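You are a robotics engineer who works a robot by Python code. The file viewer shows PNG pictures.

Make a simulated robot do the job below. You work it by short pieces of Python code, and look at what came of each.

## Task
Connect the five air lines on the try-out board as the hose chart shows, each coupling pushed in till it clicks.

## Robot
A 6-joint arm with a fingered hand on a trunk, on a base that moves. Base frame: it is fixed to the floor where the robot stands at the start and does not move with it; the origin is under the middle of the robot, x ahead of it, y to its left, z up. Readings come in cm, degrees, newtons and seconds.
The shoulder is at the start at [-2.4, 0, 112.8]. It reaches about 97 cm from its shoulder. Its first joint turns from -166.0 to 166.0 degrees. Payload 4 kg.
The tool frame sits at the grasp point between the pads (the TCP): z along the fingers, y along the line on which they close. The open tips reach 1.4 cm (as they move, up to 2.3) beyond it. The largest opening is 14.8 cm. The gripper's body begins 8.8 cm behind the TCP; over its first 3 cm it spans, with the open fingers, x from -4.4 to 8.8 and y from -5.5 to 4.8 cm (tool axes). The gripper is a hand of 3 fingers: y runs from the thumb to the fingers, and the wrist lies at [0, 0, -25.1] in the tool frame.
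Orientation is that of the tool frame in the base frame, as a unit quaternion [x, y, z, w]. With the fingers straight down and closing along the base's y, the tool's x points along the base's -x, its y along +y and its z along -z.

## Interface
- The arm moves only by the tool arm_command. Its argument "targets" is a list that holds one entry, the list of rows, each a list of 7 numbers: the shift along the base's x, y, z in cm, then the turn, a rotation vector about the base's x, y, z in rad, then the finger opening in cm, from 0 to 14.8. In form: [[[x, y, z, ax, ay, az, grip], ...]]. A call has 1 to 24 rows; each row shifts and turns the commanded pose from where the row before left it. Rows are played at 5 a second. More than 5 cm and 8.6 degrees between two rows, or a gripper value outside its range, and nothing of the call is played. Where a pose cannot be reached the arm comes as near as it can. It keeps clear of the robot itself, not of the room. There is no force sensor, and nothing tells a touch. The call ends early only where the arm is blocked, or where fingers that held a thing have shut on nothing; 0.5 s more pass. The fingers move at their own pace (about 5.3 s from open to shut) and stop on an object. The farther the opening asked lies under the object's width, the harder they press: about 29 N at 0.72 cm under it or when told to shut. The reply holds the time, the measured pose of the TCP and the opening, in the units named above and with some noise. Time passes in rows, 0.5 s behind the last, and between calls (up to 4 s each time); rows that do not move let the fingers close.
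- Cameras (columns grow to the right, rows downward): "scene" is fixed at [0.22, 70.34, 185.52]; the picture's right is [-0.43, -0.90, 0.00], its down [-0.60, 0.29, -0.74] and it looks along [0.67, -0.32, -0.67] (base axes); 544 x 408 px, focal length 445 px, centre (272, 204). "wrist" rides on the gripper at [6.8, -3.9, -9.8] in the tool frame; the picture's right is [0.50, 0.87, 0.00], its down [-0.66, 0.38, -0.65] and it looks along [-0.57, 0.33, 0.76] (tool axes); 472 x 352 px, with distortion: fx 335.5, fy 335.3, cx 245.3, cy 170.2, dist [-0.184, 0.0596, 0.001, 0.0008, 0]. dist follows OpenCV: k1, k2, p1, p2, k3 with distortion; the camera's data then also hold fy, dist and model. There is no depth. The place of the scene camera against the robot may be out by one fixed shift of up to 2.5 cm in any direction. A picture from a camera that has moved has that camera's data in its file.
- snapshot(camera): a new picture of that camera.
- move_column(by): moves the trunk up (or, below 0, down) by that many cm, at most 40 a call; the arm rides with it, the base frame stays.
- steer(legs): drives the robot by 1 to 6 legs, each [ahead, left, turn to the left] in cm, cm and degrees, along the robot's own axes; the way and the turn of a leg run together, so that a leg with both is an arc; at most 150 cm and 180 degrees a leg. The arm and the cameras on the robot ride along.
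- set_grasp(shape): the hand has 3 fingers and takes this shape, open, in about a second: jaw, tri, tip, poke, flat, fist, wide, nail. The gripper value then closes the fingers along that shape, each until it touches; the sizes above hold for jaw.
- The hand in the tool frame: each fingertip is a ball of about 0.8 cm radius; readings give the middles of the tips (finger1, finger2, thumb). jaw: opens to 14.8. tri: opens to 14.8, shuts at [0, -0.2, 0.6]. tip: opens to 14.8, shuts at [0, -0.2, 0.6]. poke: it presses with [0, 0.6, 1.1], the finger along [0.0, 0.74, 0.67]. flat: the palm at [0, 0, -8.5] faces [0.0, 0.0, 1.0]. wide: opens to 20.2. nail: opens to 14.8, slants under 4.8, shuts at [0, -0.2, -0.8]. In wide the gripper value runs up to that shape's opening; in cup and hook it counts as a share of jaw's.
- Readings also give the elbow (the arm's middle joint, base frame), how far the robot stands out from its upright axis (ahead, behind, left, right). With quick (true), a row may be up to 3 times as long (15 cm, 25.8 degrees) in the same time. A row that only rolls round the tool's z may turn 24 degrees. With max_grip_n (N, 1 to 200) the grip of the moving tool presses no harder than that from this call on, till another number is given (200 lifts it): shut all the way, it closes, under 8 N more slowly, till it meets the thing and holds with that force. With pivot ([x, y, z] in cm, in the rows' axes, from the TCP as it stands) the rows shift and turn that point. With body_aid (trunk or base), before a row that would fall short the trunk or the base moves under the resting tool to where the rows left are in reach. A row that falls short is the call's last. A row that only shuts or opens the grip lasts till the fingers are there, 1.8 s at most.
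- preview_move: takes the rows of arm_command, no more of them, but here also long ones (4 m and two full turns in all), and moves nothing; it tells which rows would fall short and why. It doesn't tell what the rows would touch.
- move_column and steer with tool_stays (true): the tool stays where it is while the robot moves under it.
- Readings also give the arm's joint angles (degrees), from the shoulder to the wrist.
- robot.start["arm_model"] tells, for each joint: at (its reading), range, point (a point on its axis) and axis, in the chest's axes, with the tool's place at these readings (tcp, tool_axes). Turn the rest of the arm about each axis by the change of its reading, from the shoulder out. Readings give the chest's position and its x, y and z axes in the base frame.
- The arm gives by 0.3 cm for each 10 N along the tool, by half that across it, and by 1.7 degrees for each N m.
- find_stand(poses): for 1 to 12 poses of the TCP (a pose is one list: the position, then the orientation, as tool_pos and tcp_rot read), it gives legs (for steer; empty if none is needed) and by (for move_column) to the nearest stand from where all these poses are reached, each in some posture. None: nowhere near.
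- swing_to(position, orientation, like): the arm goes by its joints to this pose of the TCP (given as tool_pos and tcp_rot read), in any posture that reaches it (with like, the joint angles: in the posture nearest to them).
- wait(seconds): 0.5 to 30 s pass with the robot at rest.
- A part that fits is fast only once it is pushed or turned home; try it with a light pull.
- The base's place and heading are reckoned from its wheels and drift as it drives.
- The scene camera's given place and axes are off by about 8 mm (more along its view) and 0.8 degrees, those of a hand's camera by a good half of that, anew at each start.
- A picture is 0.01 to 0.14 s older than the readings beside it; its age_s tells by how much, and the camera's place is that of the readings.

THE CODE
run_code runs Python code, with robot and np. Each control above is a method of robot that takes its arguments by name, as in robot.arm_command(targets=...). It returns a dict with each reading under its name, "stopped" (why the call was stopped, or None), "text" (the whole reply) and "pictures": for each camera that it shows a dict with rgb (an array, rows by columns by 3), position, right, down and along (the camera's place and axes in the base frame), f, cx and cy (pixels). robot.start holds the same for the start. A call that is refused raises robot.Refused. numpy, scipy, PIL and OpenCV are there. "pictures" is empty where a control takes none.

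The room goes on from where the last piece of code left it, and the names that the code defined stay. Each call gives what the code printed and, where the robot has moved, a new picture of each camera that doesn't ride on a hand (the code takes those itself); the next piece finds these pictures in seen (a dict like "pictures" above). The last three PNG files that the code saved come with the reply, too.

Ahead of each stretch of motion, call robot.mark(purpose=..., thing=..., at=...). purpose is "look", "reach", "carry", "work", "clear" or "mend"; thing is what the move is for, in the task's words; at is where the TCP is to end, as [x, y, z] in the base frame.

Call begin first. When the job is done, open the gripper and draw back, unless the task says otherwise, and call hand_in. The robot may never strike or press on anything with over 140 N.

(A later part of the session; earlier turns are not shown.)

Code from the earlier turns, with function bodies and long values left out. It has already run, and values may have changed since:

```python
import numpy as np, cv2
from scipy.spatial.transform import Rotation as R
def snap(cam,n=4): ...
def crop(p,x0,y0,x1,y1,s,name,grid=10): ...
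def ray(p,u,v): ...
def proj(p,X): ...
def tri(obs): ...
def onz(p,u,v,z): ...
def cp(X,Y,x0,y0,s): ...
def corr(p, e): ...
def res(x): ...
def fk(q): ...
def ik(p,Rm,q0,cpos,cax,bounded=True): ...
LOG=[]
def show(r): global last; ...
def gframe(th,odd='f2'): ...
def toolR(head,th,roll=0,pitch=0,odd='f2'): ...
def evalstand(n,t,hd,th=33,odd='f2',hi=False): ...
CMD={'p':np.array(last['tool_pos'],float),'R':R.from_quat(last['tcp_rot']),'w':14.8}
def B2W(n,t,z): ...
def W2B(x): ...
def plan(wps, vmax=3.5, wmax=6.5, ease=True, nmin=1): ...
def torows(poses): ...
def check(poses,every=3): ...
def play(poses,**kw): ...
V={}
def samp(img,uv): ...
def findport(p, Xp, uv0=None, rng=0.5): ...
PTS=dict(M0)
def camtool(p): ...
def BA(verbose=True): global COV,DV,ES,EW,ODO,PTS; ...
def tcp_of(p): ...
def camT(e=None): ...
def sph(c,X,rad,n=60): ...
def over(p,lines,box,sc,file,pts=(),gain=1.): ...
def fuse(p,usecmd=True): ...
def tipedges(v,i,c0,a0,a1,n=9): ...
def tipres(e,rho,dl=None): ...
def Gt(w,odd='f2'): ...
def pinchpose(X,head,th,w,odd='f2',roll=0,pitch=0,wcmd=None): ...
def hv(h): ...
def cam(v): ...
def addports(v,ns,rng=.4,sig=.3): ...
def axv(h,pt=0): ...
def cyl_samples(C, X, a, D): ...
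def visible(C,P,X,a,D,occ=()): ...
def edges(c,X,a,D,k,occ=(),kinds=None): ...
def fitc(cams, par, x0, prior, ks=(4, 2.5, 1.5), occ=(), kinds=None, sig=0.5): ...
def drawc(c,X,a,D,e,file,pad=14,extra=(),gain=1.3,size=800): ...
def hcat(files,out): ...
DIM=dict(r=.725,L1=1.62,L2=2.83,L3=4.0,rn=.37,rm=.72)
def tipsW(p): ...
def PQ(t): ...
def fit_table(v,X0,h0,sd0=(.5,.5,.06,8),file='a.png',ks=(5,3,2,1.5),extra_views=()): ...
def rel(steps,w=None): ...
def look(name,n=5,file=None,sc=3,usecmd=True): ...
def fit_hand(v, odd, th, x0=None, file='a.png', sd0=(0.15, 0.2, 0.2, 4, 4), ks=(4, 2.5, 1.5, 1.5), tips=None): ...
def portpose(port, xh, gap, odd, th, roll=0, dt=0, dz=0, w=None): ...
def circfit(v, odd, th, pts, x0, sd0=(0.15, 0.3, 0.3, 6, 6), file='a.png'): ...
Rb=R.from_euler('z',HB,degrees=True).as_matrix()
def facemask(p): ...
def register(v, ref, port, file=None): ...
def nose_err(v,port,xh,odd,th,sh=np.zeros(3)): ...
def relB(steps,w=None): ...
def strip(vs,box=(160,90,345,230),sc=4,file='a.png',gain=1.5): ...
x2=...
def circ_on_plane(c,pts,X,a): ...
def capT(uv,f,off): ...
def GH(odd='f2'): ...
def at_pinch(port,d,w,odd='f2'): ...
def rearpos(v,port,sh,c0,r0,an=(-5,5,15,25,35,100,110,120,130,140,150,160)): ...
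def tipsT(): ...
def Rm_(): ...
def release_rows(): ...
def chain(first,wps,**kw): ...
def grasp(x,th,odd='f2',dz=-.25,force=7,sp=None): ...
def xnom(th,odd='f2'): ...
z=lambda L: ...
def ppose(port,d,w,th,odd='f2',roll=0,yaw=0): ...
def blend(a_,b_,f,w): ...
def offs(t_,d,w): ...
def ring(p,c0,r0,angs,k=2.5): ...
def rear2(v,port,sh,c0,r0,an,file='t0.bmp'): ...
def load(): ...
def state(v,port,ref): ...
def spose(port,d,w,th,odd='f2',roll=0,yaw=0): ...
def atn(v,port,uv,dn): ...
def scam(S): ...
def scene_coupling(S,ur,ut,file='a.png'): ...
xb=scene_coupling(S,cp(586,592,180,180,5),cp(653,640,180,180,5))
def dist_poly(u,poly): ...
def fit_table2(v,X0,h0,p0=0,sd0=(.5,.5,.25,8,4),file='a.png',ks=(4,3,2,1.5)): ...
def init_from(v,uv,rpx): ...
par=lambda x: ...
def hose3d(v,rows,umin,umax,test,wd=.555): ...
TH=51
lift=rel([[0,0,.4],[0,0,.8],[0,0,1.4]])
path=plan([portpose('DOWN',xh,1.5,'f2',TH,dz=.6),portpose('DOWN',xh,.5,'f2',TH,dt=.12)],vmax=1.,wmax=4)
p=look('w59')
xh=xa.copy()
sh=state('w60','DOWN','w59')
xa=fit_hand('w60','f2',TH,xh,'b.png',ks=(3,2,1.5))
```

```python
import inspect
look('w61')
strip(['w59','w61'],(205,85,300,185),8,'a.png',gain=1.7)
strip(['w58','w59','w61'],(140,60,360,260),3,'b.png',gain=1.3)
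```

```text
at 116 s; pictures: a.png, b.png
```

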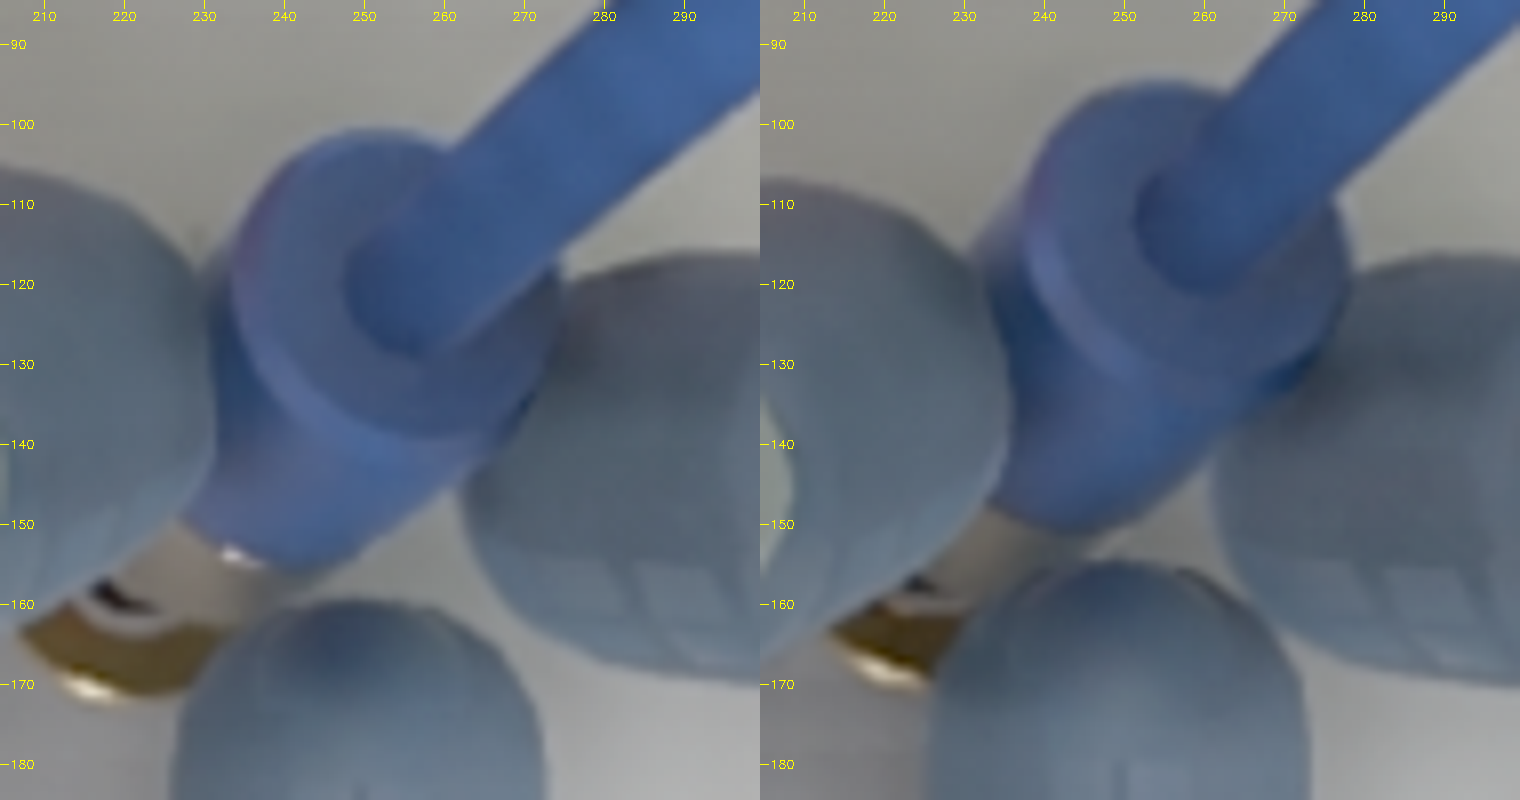

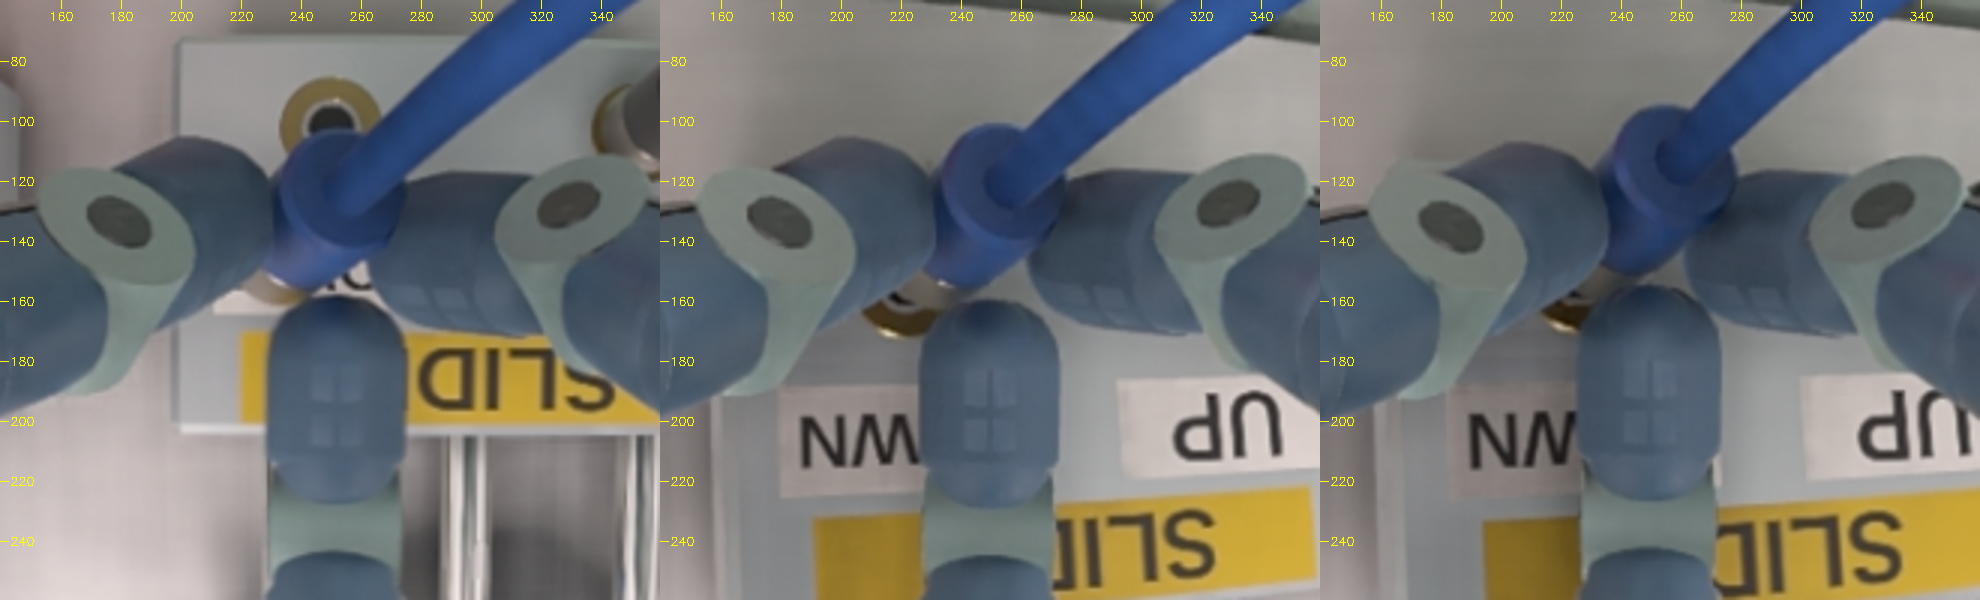

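```python
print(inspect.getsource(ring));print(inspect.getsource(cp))
for v in ['w59','w61']:
    over(V[v],[],(205,88,290,178),12,f'{v}.png',gain=2.0)
print(CMD, xa if 'xa' in globals() else None)
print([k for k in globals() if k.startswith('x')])
```

```text
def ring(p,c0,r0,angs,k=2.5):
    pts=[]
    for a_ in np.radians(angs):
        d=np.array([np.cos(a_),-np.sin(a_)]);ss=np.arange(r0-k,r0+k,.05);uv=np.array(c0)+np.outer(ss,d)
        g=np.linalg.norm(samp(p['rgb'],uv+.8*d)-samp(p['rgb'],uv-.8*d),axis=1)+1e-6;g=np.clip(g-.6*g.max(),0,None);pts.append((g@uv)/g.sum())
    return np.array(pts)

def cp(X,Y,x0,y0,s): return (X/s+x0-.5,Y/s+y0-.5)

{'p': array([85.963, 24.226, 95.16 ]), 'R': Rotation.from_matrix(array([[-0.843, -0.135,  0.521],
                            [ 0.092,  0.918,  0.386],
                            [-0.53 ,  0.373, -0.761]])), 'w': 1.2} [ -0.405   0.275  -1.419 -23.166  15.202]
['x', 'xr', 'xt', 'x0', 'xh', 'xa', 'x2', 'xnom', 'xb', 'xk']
at 116 s; pictures: w59.png, w61.png
```

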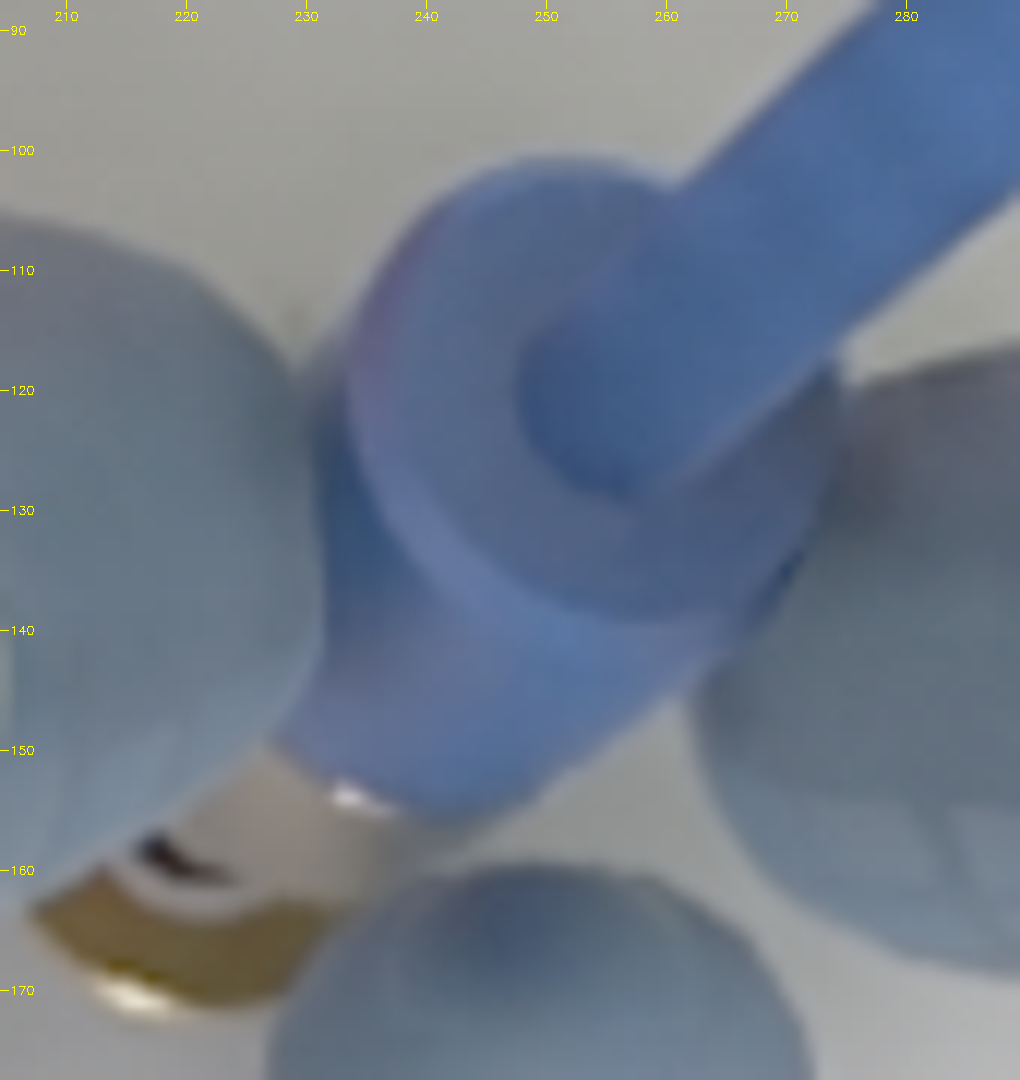

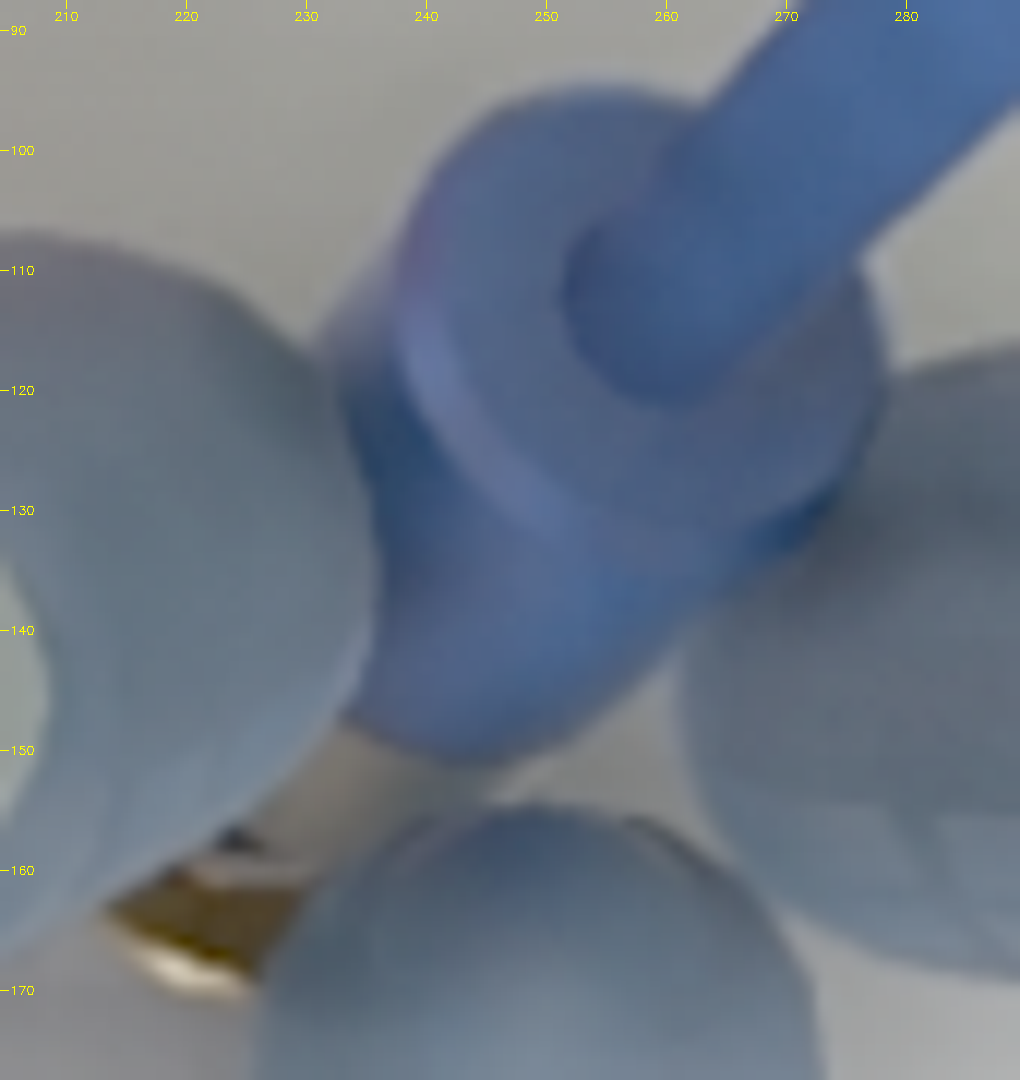

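```python
z12=lambda L:[cp(X,Y,205,88,12) for X,Y in L]
p59={(.1,.745):z12([(560,155),(490,172),(430,218),(385,280),(350,360),(352,440),(390,520),(440,590),(843,400),(835,460)]),(0,.645):z12([(395,370),(410,450),(470,545),(540,595),(640,622),(730,610)]),(1.62,.745):z12([(270,742),(330,780),(440,822),(510,810)])}
p61={(.1,.745):z12([(590,85),(520,100),(460,145),(420,205),(395,290),(405,380),(445,460),(510,520),(600,558),(888,370),(875,280)]),(0,.645):z12([(440,300),(470,410),(540,485),(640,525),(740,530),(830,485)]),(1.62,.745):z12([(345,710),(400,750),(470,768),(540,755)])}
print(DIM,xh,xb,x2)
y59=circfit('w59','f2',51,p59,xa,(.5,.5,.5,10,10),'t0.bmp');y61=circfit('w61','f2',51,p61,xa,(.5,.5,.5,10,10),'t1.bmp');hcat(['t0.bmp','t1.bmp'],'a.png')
for v,y in(('w59',y59),('w61',y61)):
    sh=register(v,'w58','DOWN');nose_err(v,'DOWN',y,'f2',51,sh)
F=gframe(51,'f2');print((tipsT()@F-y61[:3]).round(2), (np.array(V['w61']['read']['fingertips'])@F-y61[:3]).round(2),(np.array(V['w59']['read']['fingertips'])@F-y59[:3]).round(2))
```

```text
{'r': 0.745, 'L1': 1.62, 'L2': 2.83, 'L3': 4.05, 'rn': 0.35, 'rm': 0.735} [ -0.489   0.185  -1.283 -18.851  13.871] [  60.35    36.37    85.78  -157.274] [-1.493  0.006 -1.371 -2.669  3.135]
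in hand [ -0.578   0.203  -1.29  -20.744  14.915] nose [ 3.037 -1.166 -0.26 ] res [ 1.7  0.8 -1.  -1.6 -0.   0.6 -0.2  0.4  0.2 -2.   0.1 -0.  -0.  -0.2 -0.1  0.7  0.1 -0.9  0.9  0.5 -0.3 -0.1  0.3  0.2 -0. ]
in hand [ -0.656   0.319  -1.512 -20.359  17.611] nose [ 2.918 -1.007 -0.302] res [ 0.9  0.5 -0.7 -1.3 -0.6  0.2  0.7 -0.  -1.5 -0.8  0.4 -0.2  1.   0.8 -0.4 -0.1  0.4 -0.5  0.8  0.8 -0.7 -0.5  0.1 -0.2  0.3  0.2]
face shift [ 0.011  0.012 -0.025] corr 0.91 n 3196
nose - port (n,t,z) [-0.589 -0.157  0.184] yaw,pitch [-3.4  3.8]
face shift [ 0.052  0.084 -0.052] corr 0.89 n 3550
nose - port (n,t,z) [ 0.012 -0.074  0.141] yaw,pitch [-3.1  6.6]
[[ 0.59  0.8   0.96]
 [ 1.3  -0.32  2.08]
 [ 0.38 -1.67  0.66]] [[ 0.72  0.87  0.97]
 [ 1.5  -0.36  2.08]
 [ 0.52 -1.62  0.58]] [[ 0.63  1.07  0.73]
 [ 1.65 -0.14  2.  ]
 [ 0.48 -1.6   0.3 ]]
at 116 s; pictures: scene, a.png
```

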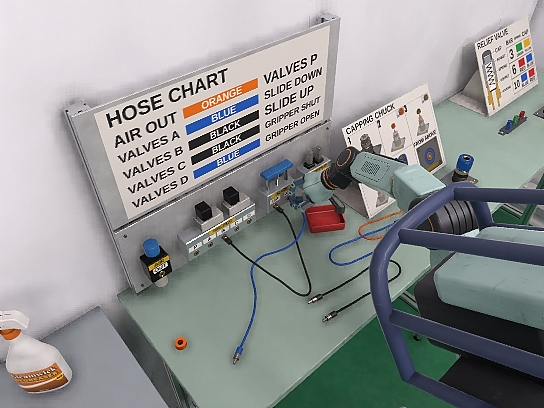

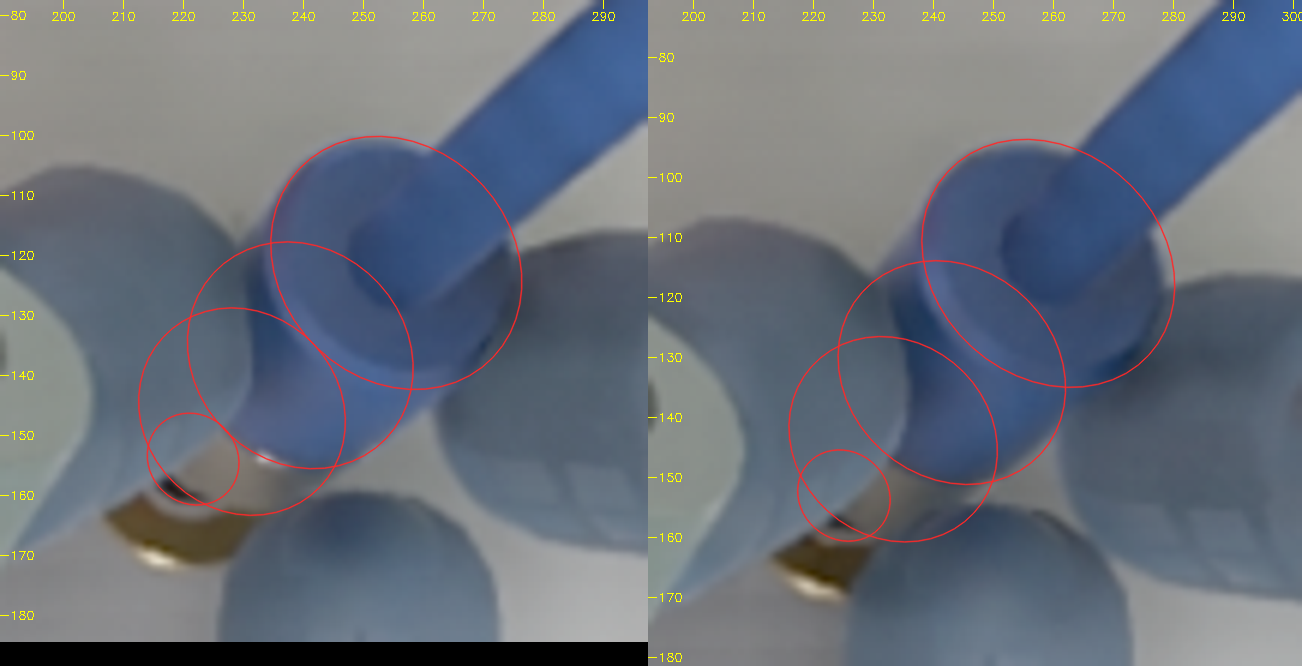

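```python
def about(Xp,dyaw,dpitch,d,w=None,f=1.):
    # turn the commanded pose about world point Xp (yaw about z, pitch nose-down about the board's t), then shift d (board axes)
    Q=R.from_rotvec(Rb@np.radians([0,dpitch,dyaw])*f)
    return (Xp+Q.apply(CMD['p']-Xp)+Rb@np.array(d,float)*f,Q*CMD['R'],CMD['w'] if w is None else w)
Xn=PTS['DOWN']+Rb@[.1,0,0]
path=[about(Xn,1.5,4,[.33,0,0],f=f) for f in(.5,1)]
check(path,1)
play(path,max_grip_n=8)
sh=state('w62','DOWN','w58')
over(V['w62'],[],(205,88,290,178),12,'a.png',gain=2.0)
```

```text
0 tcp [89.5  0.3 95.3] cam [77.9 -3.6 98.1] wr [ 75.1  -5.8 114.9] q [  20.   26.   77.   43.   43. -121.] e 0.0 dq 4
1 tcp [89.7  0.2 95.4] cam [78.3 -3.8 98.6] wr [ 76.   -6.  115.5] q [  20.   27.   73.   40.   46. -118.] e 0.0 dq 3
stopped None | t 116.8 pos [86.33, 24.19, 95.4] rot [-0.019, 0.949, 0.196, 0.246] w 1.26 
 tips [[0.82, 0.54, 0.38], [-0.86, 0.45, 0.3], [-0.02, -1.02, 0.43]] q [19.7, 27.3, 0.0, 73.4, 40.1, 46.4, -117.9]
 err(board) [-0.06 -0.06  0.03] [-0.14 -0.   -0.11]
face shift [-0.06  -0.033 -0.063] corr 0.92 n 4255
tcp-port [-2.49   0.054  1.153] actual-cmd [-0.014 -0.045 -0.002] load 1 
tips [[-2.96, 0.85, 0.69], [-1.76, 0.31, 1.49], [-2.52, -0.93, 0.49]]
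at 117 s; pictures: scene, a.png
```

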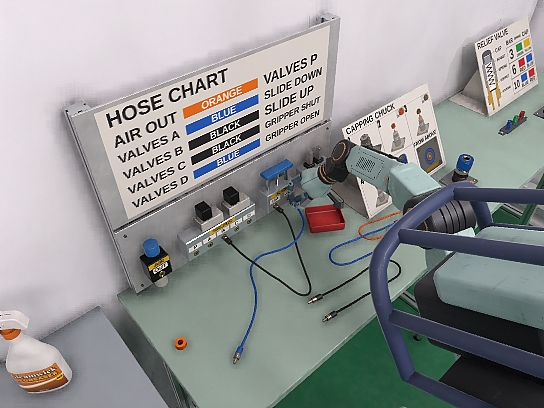

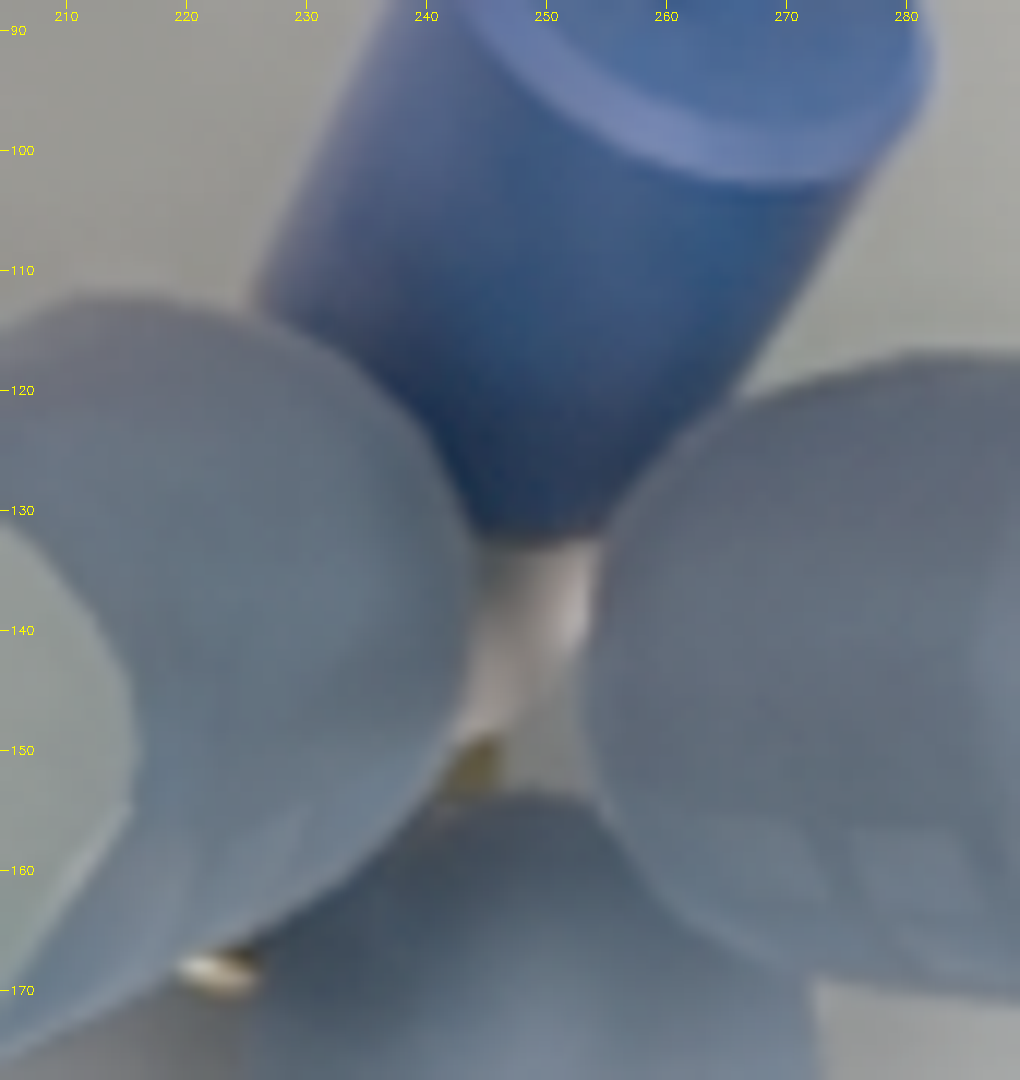

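```python
over(V['w62'],[],(205,50,305,180),9,'a.png',gain=2.0)
over(V['w62'],[],(0,0,472,352),3,'b.png',gain=1.3)
S=snap('scene',8);crop(S,255,175,345,245,12,'c.png')
```

```text
at 117 s; pictures: a.png, b.png, c.png
```

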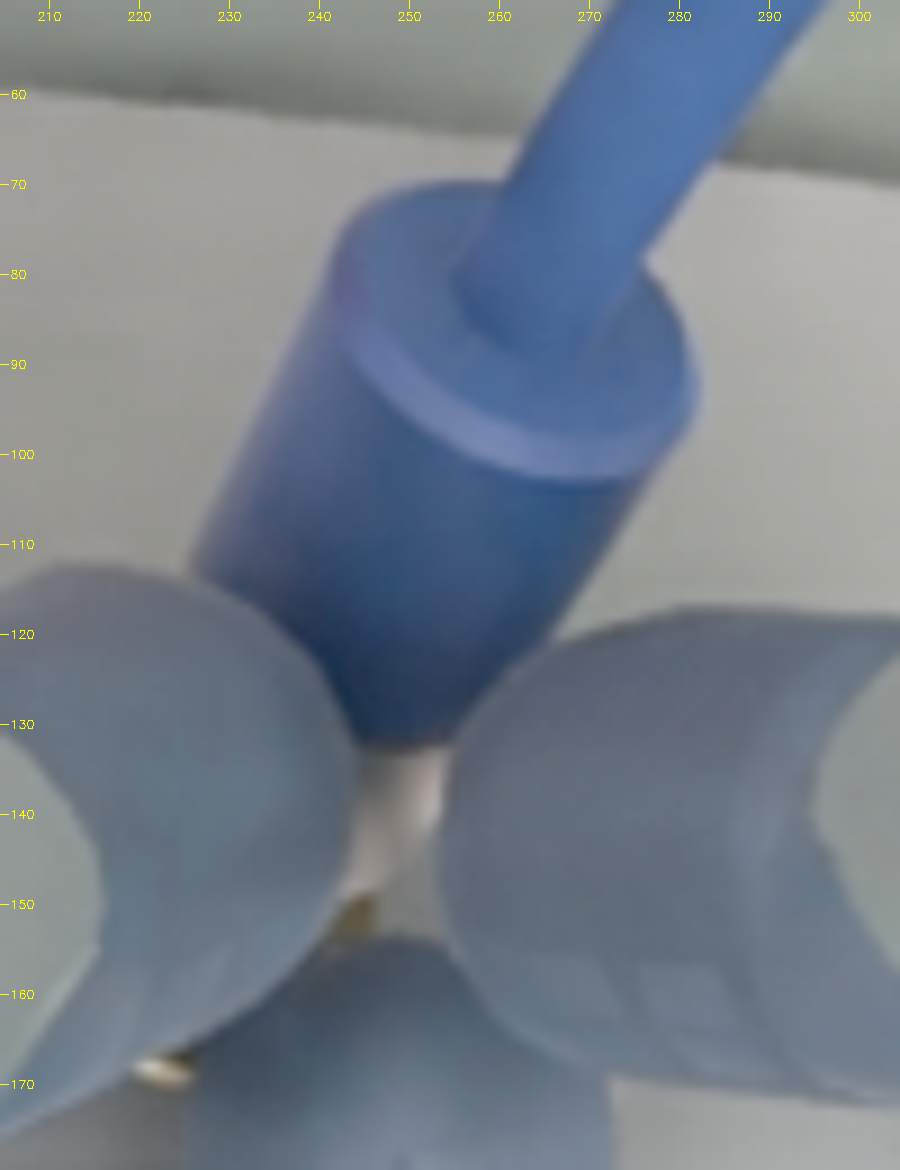

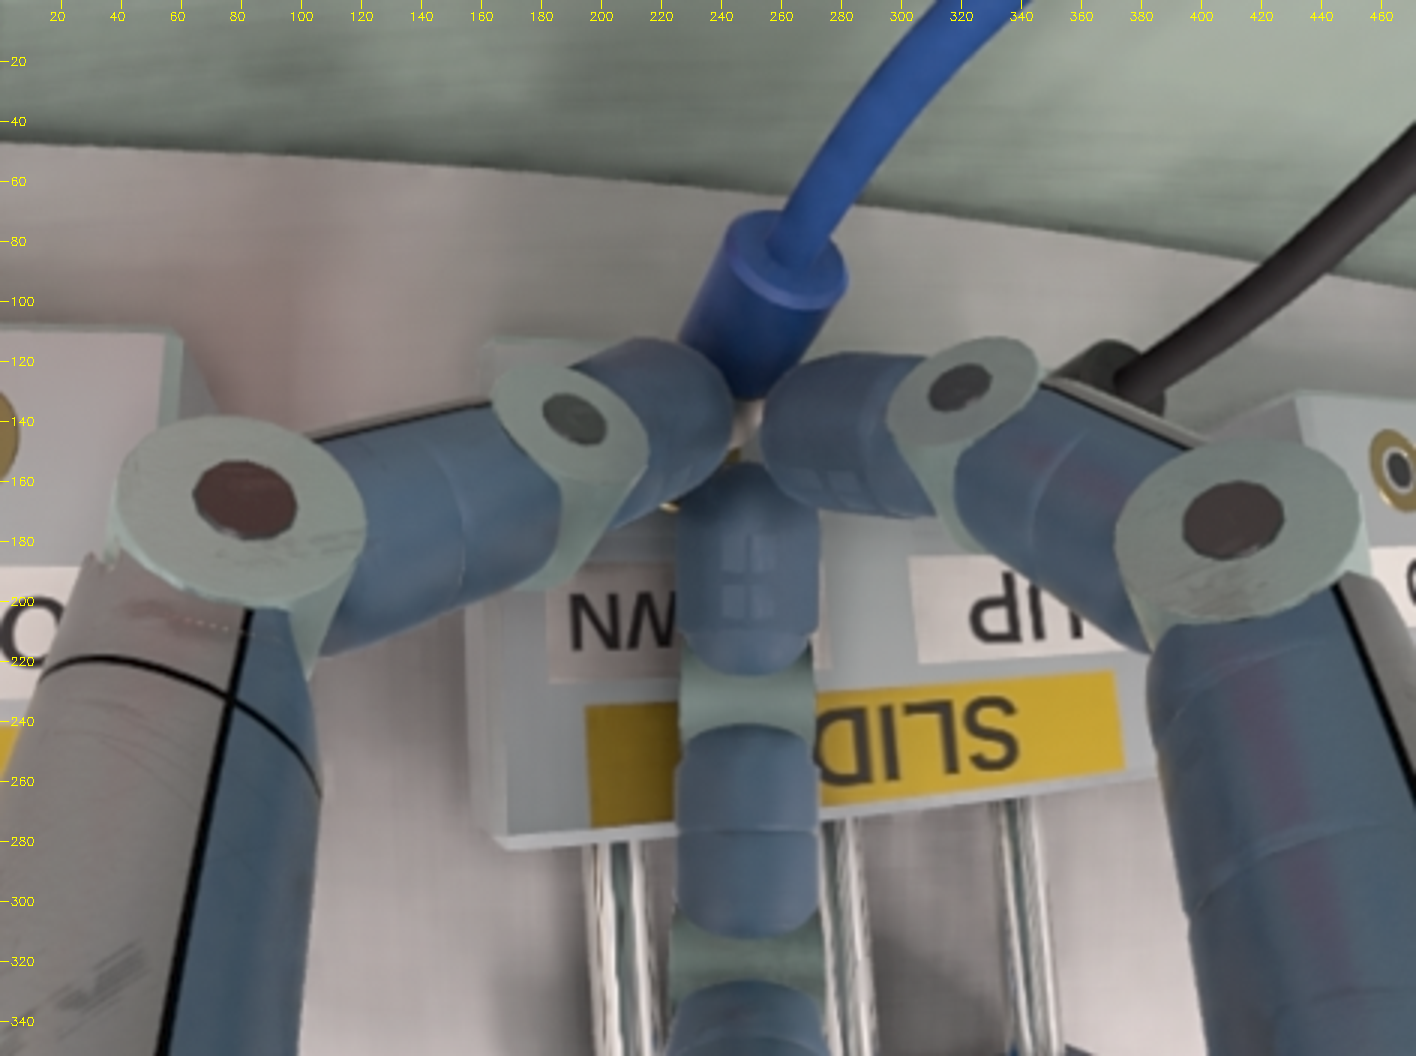

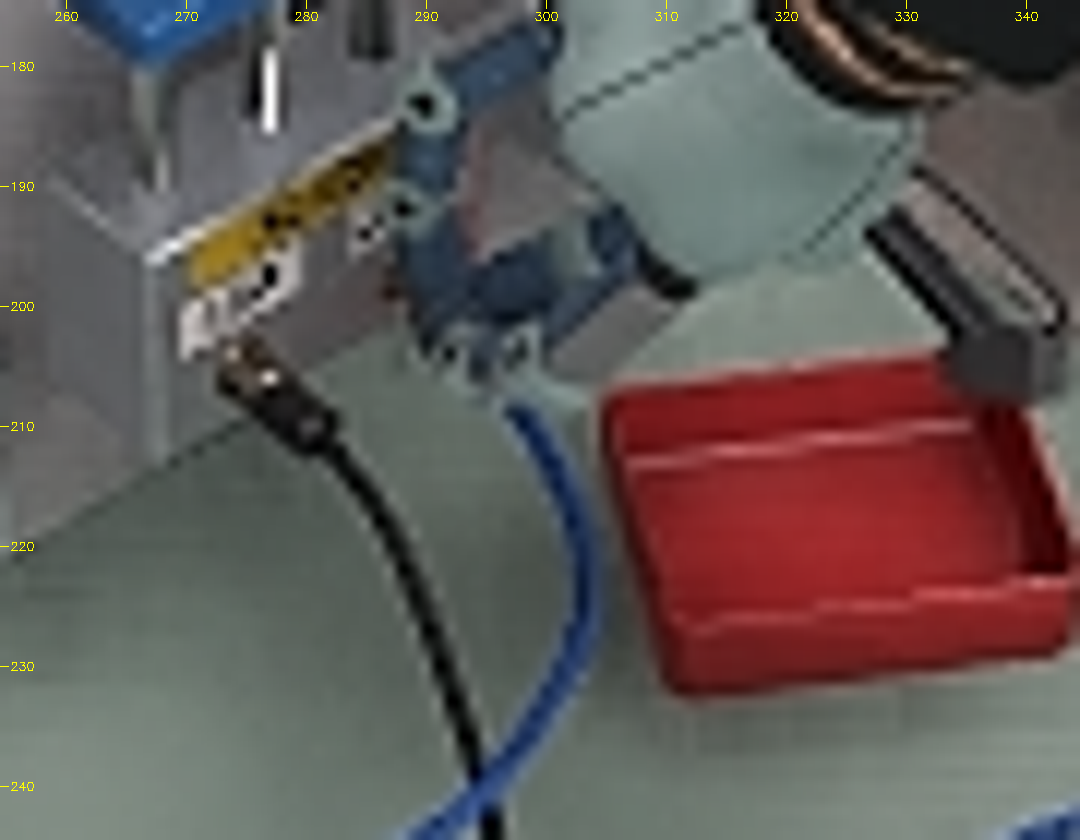

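```python
z9=lambda L:[cp(X,Y,205,50,9) for X,Y in L]
p62={(0,.745):z9([(450,181),(390,190),(345,225),(332,290),(345,345),(390,405),(450,450),(520,477),(590,482),(650,465),(690,420),(698,380),(680,310)]),(1.62,.745):z9([(365,748),(405,752),(440,748)])}
y62=circfit('w62','f2',51,p62,np.array([-.8,.4,-2.5,-20,30]),(.5,.5,.5,10,10),'t0.bmp')
y62b=fit_hand('w62','f2',51,y62,file='t1.bmp',ks=(2,1.5,1.5));hcat(['t0.bmp','t1.bmp'],'a.png')
for y in(y62,y62b):
    nose_err('w62','DOWN',y,'f2',51,sh);p=V['w62'];print('rear',W2B(p['P']+p['Q'].apply(F@y[:3])-PTS['DOWN'])-sh)
```

```text
in hand [ -0.677   0.39   -2.438 -23.112  31.714] nose [ 2.453 -0.946 -0.336] res [ 0.3  0.1 -0.6 -1.5 -0.4  0.2  0.7  0.4 -0.4 -0.8 -1.2 -0.8  0.8  0.8  0.4 -0.1  0.2 -0.   0.1 -0.3  0.2]
in hand [ -0.436   0.406  -2.497 -23.037  31.31 ] sd [0.064 0.012 0.025 1.027 1.02 ] rms 0.7 n 35 
 tips [[0.45, 0.47, 1.92], [1.28, -0.45, 3.06], [0.46, -1.3, 1.84]] nose [ 2.709 -0.931 -0.418]
nose - port (n,t,z) [ 0.006 -0.06   0.158] yaw,pitch [-3.7 16.6]
rear [-3.867  0.188 -1.002]
nose - port (n,t,z) [0.214 0.035 0.015] yaw,pitch [-3.6 16.2]
rear [-3.667  0.28  -1.117]
at 117 s; pictures: a.png
```

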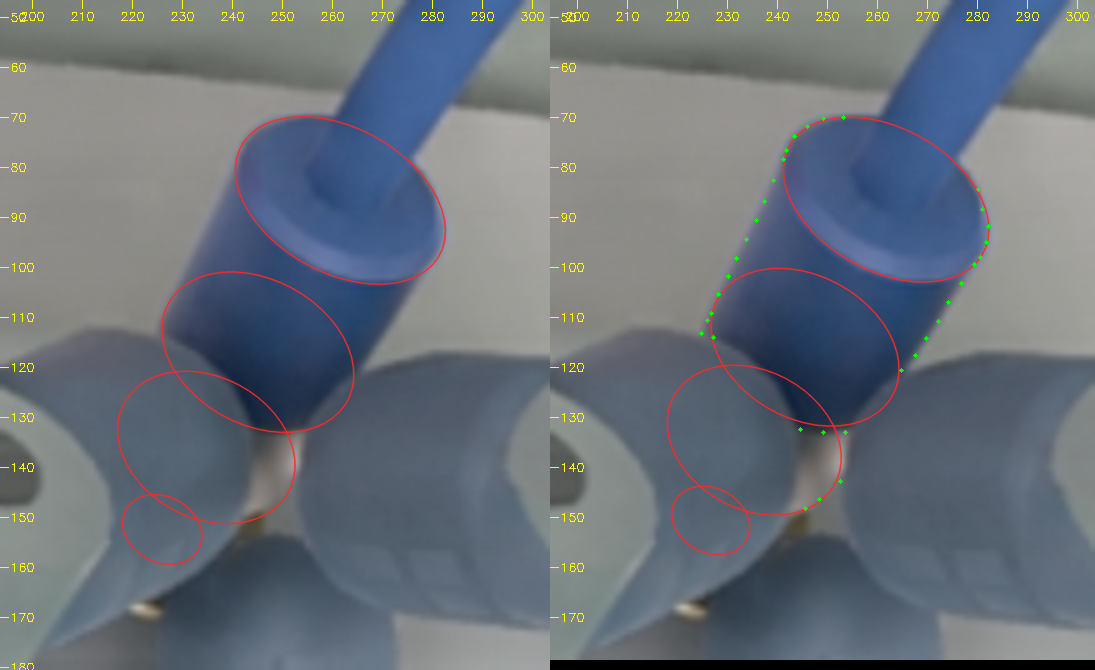

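```python
print(LOG[-1].keys())
pt=None
for r in LOG:
    t=r.get('time',r.get('t'))
    if t==pt: continue
    pt=t
    tp=np.array(r['fingertips']);k=[k for k in r if 'open' in k or 'width' in k or 'grip' in k]
    print(t,[r[q] for q in k],np.linalg.norm(tp[:,:2],axis=1).round(2),tp[:,2].round(2))
```

```text
dict_keys(['stopped', 'clock', 'tool_pos', 'tcp_rot', 'width', 'shape', 'fingertips', 'joint angles', 'elbow', "joints allow a turn about the tool's z of", 'trunk travel left (down, up)', 'robot x, y, heading', 'stands out', 'chest position', 'chest axes'])
at 117 s; pictures: none, as the robot has not moved
```

```python
pt=None
for r in LOG:
    t=r['clock']
    if t==pt: continue
    pt=t
    tp=np.array(r['fingertips'])
    print(t,r['width'],np.linalg.norm(tp[:,:2],axis=1).round(2),tp[:,2].round(2))
for k,v in V.items():
    if 'cmd' in v: print(k,v['read']['clock'],v['cmd']['w'],end='; ')
```

```text
2.3 14.8 [8.2  8.22 8.18] [0.62 0.6  0.6 ]
4.6 14.8 [8.2  8.22 8.18] [0.62 0.6  0.6 ]
6.5 11.44 [6.34 6.29 6.41] [0.66 0.59 0.57]
8.0 8.09 [4.8  4.88 4.88] [0.51 0.55 0.61]
10.2 4.03 [2.75 2.78 2.82] [0.59 0.53 0.6 ]
11.4 3.08 [2.15 2.24 2.32] [0.59 0.54 0.58]
13.2 1.31 [0.96 0.61 1.29] [0.41 0.25 0.42]
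15.0 3.62 [2.56 2.61 2.65] [0.58 0.6  0.63]
16.0 2.38 [1.49 1.29 1.61] [0.3  0.27 0.45]
17.6 1.71 [1.5  1.21 1.62] [0.61 0.42 0.52]
18.6 1.59 [1.41 0.92 1.52] [0.47 0.29 0.47]
22.4 1.74 [1.59 0.92 1.52] [0.47 0.29 0.47]
24.1 1.73 [1.59 0.92 1.52] [0.47 0.29 0.47]
25.3 1.46 [1.35 0.28 1.25] [ 0.56 -0.01  0.44]
26.4 2.28 [1.75 0.83 1.73] [0.47 0.01 0.49]
28.6 1.91 [1.35 1.13 1.49] [0.44 0.34 0.4 ]
29.6 2.06 [1.42 1.04 1.49] [0.38 0.17 0.4 ]
30.6 2.03 [1.42 1.04 1.49] [0.38 0.17 0.4 ]
31.2 2.03 [1.42 0.96 1.49] [0.38 0.17 0.4 ]
32.3 1.92 [1.48 1.15 1.49] [0.38 0.43 0.4 ]
33.7 3.23 [2.3  2.32 2.46] [0.47 0.61 0.61]
37.0 4.12 [2.7  2.74 2.79] [0.58 0.63 0.66]
39.3 2.34 [1.48 0.91 1.56] [0.37 0.08 0.26]
43.9 1.73 [1.48 0.88 1.44] [0.37 0.3  0.44]
46.3 1.71 [1.48 0.94 1.44] [0.37 0.4  0.44]
48.4 1.77 [1.38 0.89 1.43] [0.37 0.31 0.48]
49.0 1.81 [1.38 0.89 1.43] [0.37 0.31 0.48]
50.0 1.8 [1.32 0.65 1.1 ] [0.42 0.16 0.28]
52.3 2.16 [1.46 0.99 1.49] [0.3  0.33 0.43]
53.8 2.19 [1.4  0.69 1.41] [0.36 0.12 0.3 ]
55.0 3.18 [1.85 1.51 1.86] [0.29 0.15 0.38]
56.7 2.04 [1.43 1.29 1.51] [0.33 0.28 0.35]
58.1 2.15 [1.43 0.85 1.51] [0.33 0.01 0.35]
59.2 2.2 [1.15 0.55 1.31] [0.22 0.07 0.34]
62.8 0.74 [1.2  1.08 1.13] [0.58 0.47 0.64]
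64.0 0.95 [1.11 0.84 1.13] [0.48 0.42 0.45]
64.6 1.04 [1.18 0.72 1.13] [0.55 0.25 0.45]
65.3 1.03 [1.16 0.72 1.25] [0.49 0.25 0.47]
66.2 0.99 [1.16 0.72 1.25] [0.49 0.25 0.47]
67.2 0.65 [0.97 0.73 0.97] [0.48 0.4  0.53]
68.5 3.32 [2.32 2.43 2.44] [0.52 0.53 0.63]
70.9 3.85 [2.7  2.62 2.64] [0.58 0.57 0.65]
75.2 4.17 [2.88 2.9  2.86] [0.61 0.61 0.65]
76.3 3.03 [2.31 2.31 2.38] [0.61 0.68 0.62]
77.9 1.91 [1.44 1.06 1.59] [0.4  0.34 0.54]
82.0 1.59 [1.33 0.68 1.59] [0.52 0.19 0.54]
85.2 1.49 [1.33 0.75 1.59] [0.52 0.36 0.54]
86.5 1.48 [1.33 0.82 1.59] [0.52 0.26 0.54]
87.8 1.25 [0.76 0.57 1.02] [0.25 0.2  0.23]
90.1 4.12 [2.84 2.8  2.86] [0.59 0.66 0.67]
91.4 3.28 [2.21 2.18 2.43] [0.5  0.49 0.58]
94.1 0.45 [0.94 0.77 0.91] [0.5  0.53 0.5 ]
96.0 3.05 [2.5  2.25 2.19] [0.59 0.52 0.53]
98.1 0.71 [0.93 1.28 1.19] [0.58 0.74 0.6 ]
101.4 3.81 [2.68 2.66 2.76] [0.56 0.58 0.64]
103.5 3.28 [2.31 2.26 2.27] [0.52 0.46 0.45]
106.7 2.24 [1.25 1.05 1.73] [0.4  0.19 0.39]
110.7 1.79 [1.18 1.05 1.63] [0.39 0.28 0.55]
114.5 1.84 [1.33 1.23 1.63] [0.39 0.39 0.55]
115.7 1.62 [1.25 0.97 1.53] [0.39 0.3  0.48]
116.8 1.26 [0.98 0.97 1.02] [0.38 0.3  0.43]
w3 6.5 10.951497571148158; w4 8.0 8.131112165714596; w5 10.2 4.2; w6 11.4 3.0; w7 13.2 0.7; w8 13.2 0.7; w9 15.0 3.6; w10 16.0 2.4; w11 17.6 1.2; w12 18.6 1.2; w13 22.4 1.2; w14 24.1 1.2; w15 25.3 1.2; w16 26.4 2.4; w17 28.6 1.2; w18 29.6 1.2; w19 30.6 1.2; w20 31.2 1.2; w21 32.3 1.2; w22 37.0 4.0; w23 39.3 1.2; w24 43.9 1.2; w25 46.3 1.2; w26 48.4 1.2; w27 49.0 1.2; w28 50.0 1.2; w29 52.3 1.2; w30 53.8 1.2; w31 55.0 3.2; w32 56.7 1.2; w33 58.1 1.2; w34 59.2 1.0; w35 62.8 0.6; w36 64.0 0.6; w37 64.6 0.6; w38 65.3 0.6; w39 66.2 0.6; w40 67.2 0.6; w41 68.5 3.3; w42 70.9 3.881548519467719; w43 75.2 4.2; w44 76.3 3.1; w45 77.9 1.2; w46 82.0 1.2;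 w47 85.2 1.2; w48 86.5 1.2; w49 87.8 1.2; w50 90.1 4.2; w51 91.4 3.2; w52 94.1 0.3; w53 96.0 3.0; w54 98.1 0.3; w55 101.4 3.8; w56 103.5 3.2; w57 106.7 1.2; w58 110.7 1.2; w59 114.5 1.2; w60 115.7 1.2; w61 115.7 1.2; w62 116.8 1.2;
at 117 s; pictures: none, as the robot has not moved
```

```python
tg=ppose('DOWN',[-3.2,.2,-.05],3.2,49,'f2',0,-2)
robot.mark(purpose='mend',thing='blue coupling at SLIDE DOWN',at=[float(v) for v in tg[0]+[0,0,-1.1]])
c0=(CMD['p'],CMD['R'],CMD['w'])
print(W2B(tg[0]-CMD['p']),np.degrees((tg[1]*CMD['R'].inv()).magnitude()))
path=[offs(c0,[0,0,.3],1.8)]
b=offs(c0,[-.6,0,.5],2.3)
path+=[offs(blend(b,tg,.1,0),[.25,0,0],2.35)]+[blend(b,tg,f,w) for f,w in[(.35,2.9),(.62,3.2),(.87,3.2),(1,3.2)]]
check(path,1)
```

```text
[-0.61   0.097 -0.311] 24.655831856551817
0 tcp [89.7  0.2 95.7] cam [78.3 -3.8 98.9] wr [ 76.   -6.  115.8] q [  20.   27.   73.   40.   47. -117.] e 0.0 dq 0
1 tcp [89.4  0.2 95.8] cam [77.7 -3.4 98.7] wr [ 75.   -5.4 115.6] q [  19.   26.   77.   41.   43. -118.] e 0.0 dq 4
2 tcp [89.1  0.3 95.6] cam [77.  -2.2 97.9] wr [ 73.2  -3.8 114.6] q [  18.   23.   83.   45.   34. -118.] e 0.0 dq 9
3 tcp [89.1  0.3 95.4] cam [76.7 -1.  97. ] wr [ 71.8  -1.9 113.4] q [  17.   20.   89.   49.   25. -120.] e 0.0 dq 9
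4 tcp [89.1  0.3 95.2] cam [76.6  0.2 96. ] wr [ 70.7  -0.  112.2] q [  15.   19.   94.   56.   16. -123.] e 0.0 dq 9
5 tcp [89.1  0.3 95.1] cam [76.6  0.8 95.6] wr [ 70.2   1.  111.5] q [  14.   19.   96.   62.   12. -127.] e 0.0 dq 6
at 117 s; pictures: none, as the robot has not moved
```

```python
play(path)
sh=state('w63','DOWN','w58')
over(V['w63'],[],(0,0,472,352),3,'b.png',gain=1.3)
def inhand(v,port,rear,yaw,pitch,th,odd,sh=np.zeros(3)):
    p=V[v];F=gframe(th,odd);X=p['Q'].inv().apply(PTS[port]+Rb@(np.array(rear)+sh)-p['P'])@F;a=p['Q'].inv().apply(Rb@axv(yaw,pitch))@F
    return np.r_[X,np.degrees([np.arctan2(a[1],a[0]),np.arcsin(a[2])])]
def rep(v,port,y,odd,th,sh):
    nose_err(v,port,y,odd,th,sh);p=V[v];r_=W2B(p['P']+p['Q'].apply(gframe(th,odd)@y[:3])-PTS[port])-sh;print('rear',r_);return r_
y=fit_hand('w63','f2',49,inhand('w63','DOWN',[-3.75,.23,-1.06],-3.6,16.4,49,'f2',sh));rep('w63','DOWN',y,'f2',49,sh)
```

```text
stopped None | t 118.5 pos [85.64, 24.0, 95.13] rot [0.131, 0.9, 0.154, 0.387] w 3.36 
 tips [[2.02, 1.27, 0.61], [-2.45, 1.41, 0.67], [-0.07, -2.38, 0.66]] q [13.9, 18.2, 0.0, 95.8, 62.7, 11.9, -127.7]
 err(board) [-0.16 -0.15  0.08] [-0.02 -0.21 -0.12]
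face shift [-0.133 -0.057 -0.018] corr 0.97 n 4864
tcp-port [-3.099  0.175  0.96 ] actual-cmd [-0.014 -0.021  0.116] load 1 
tips [[-3.43, 2.15, -0.2], [-0.83, -0.04, 2.72], [-3.64, -1.94, -0.3]]
in hand [-0.681  0.096 -2.032 -2.841 16.297] sd [0.136 0.019 0.038 0.441 0.702] rms 0.57 n 13 
 tips [[0.41, 2.01, 0.79], [3.04, -0.1, 3.73], [0.44, -2.19, 0.75]] nose [ 3.154 -0.094 -0.91 ]
nose - port (n,t,z) [ 0.101 -0.038  0.078] yaw,pitch [-4.9 16.6]
rear [-3.767  0.297 -1.076]
at 118 s; pictures: scene, b.png, a.png
```

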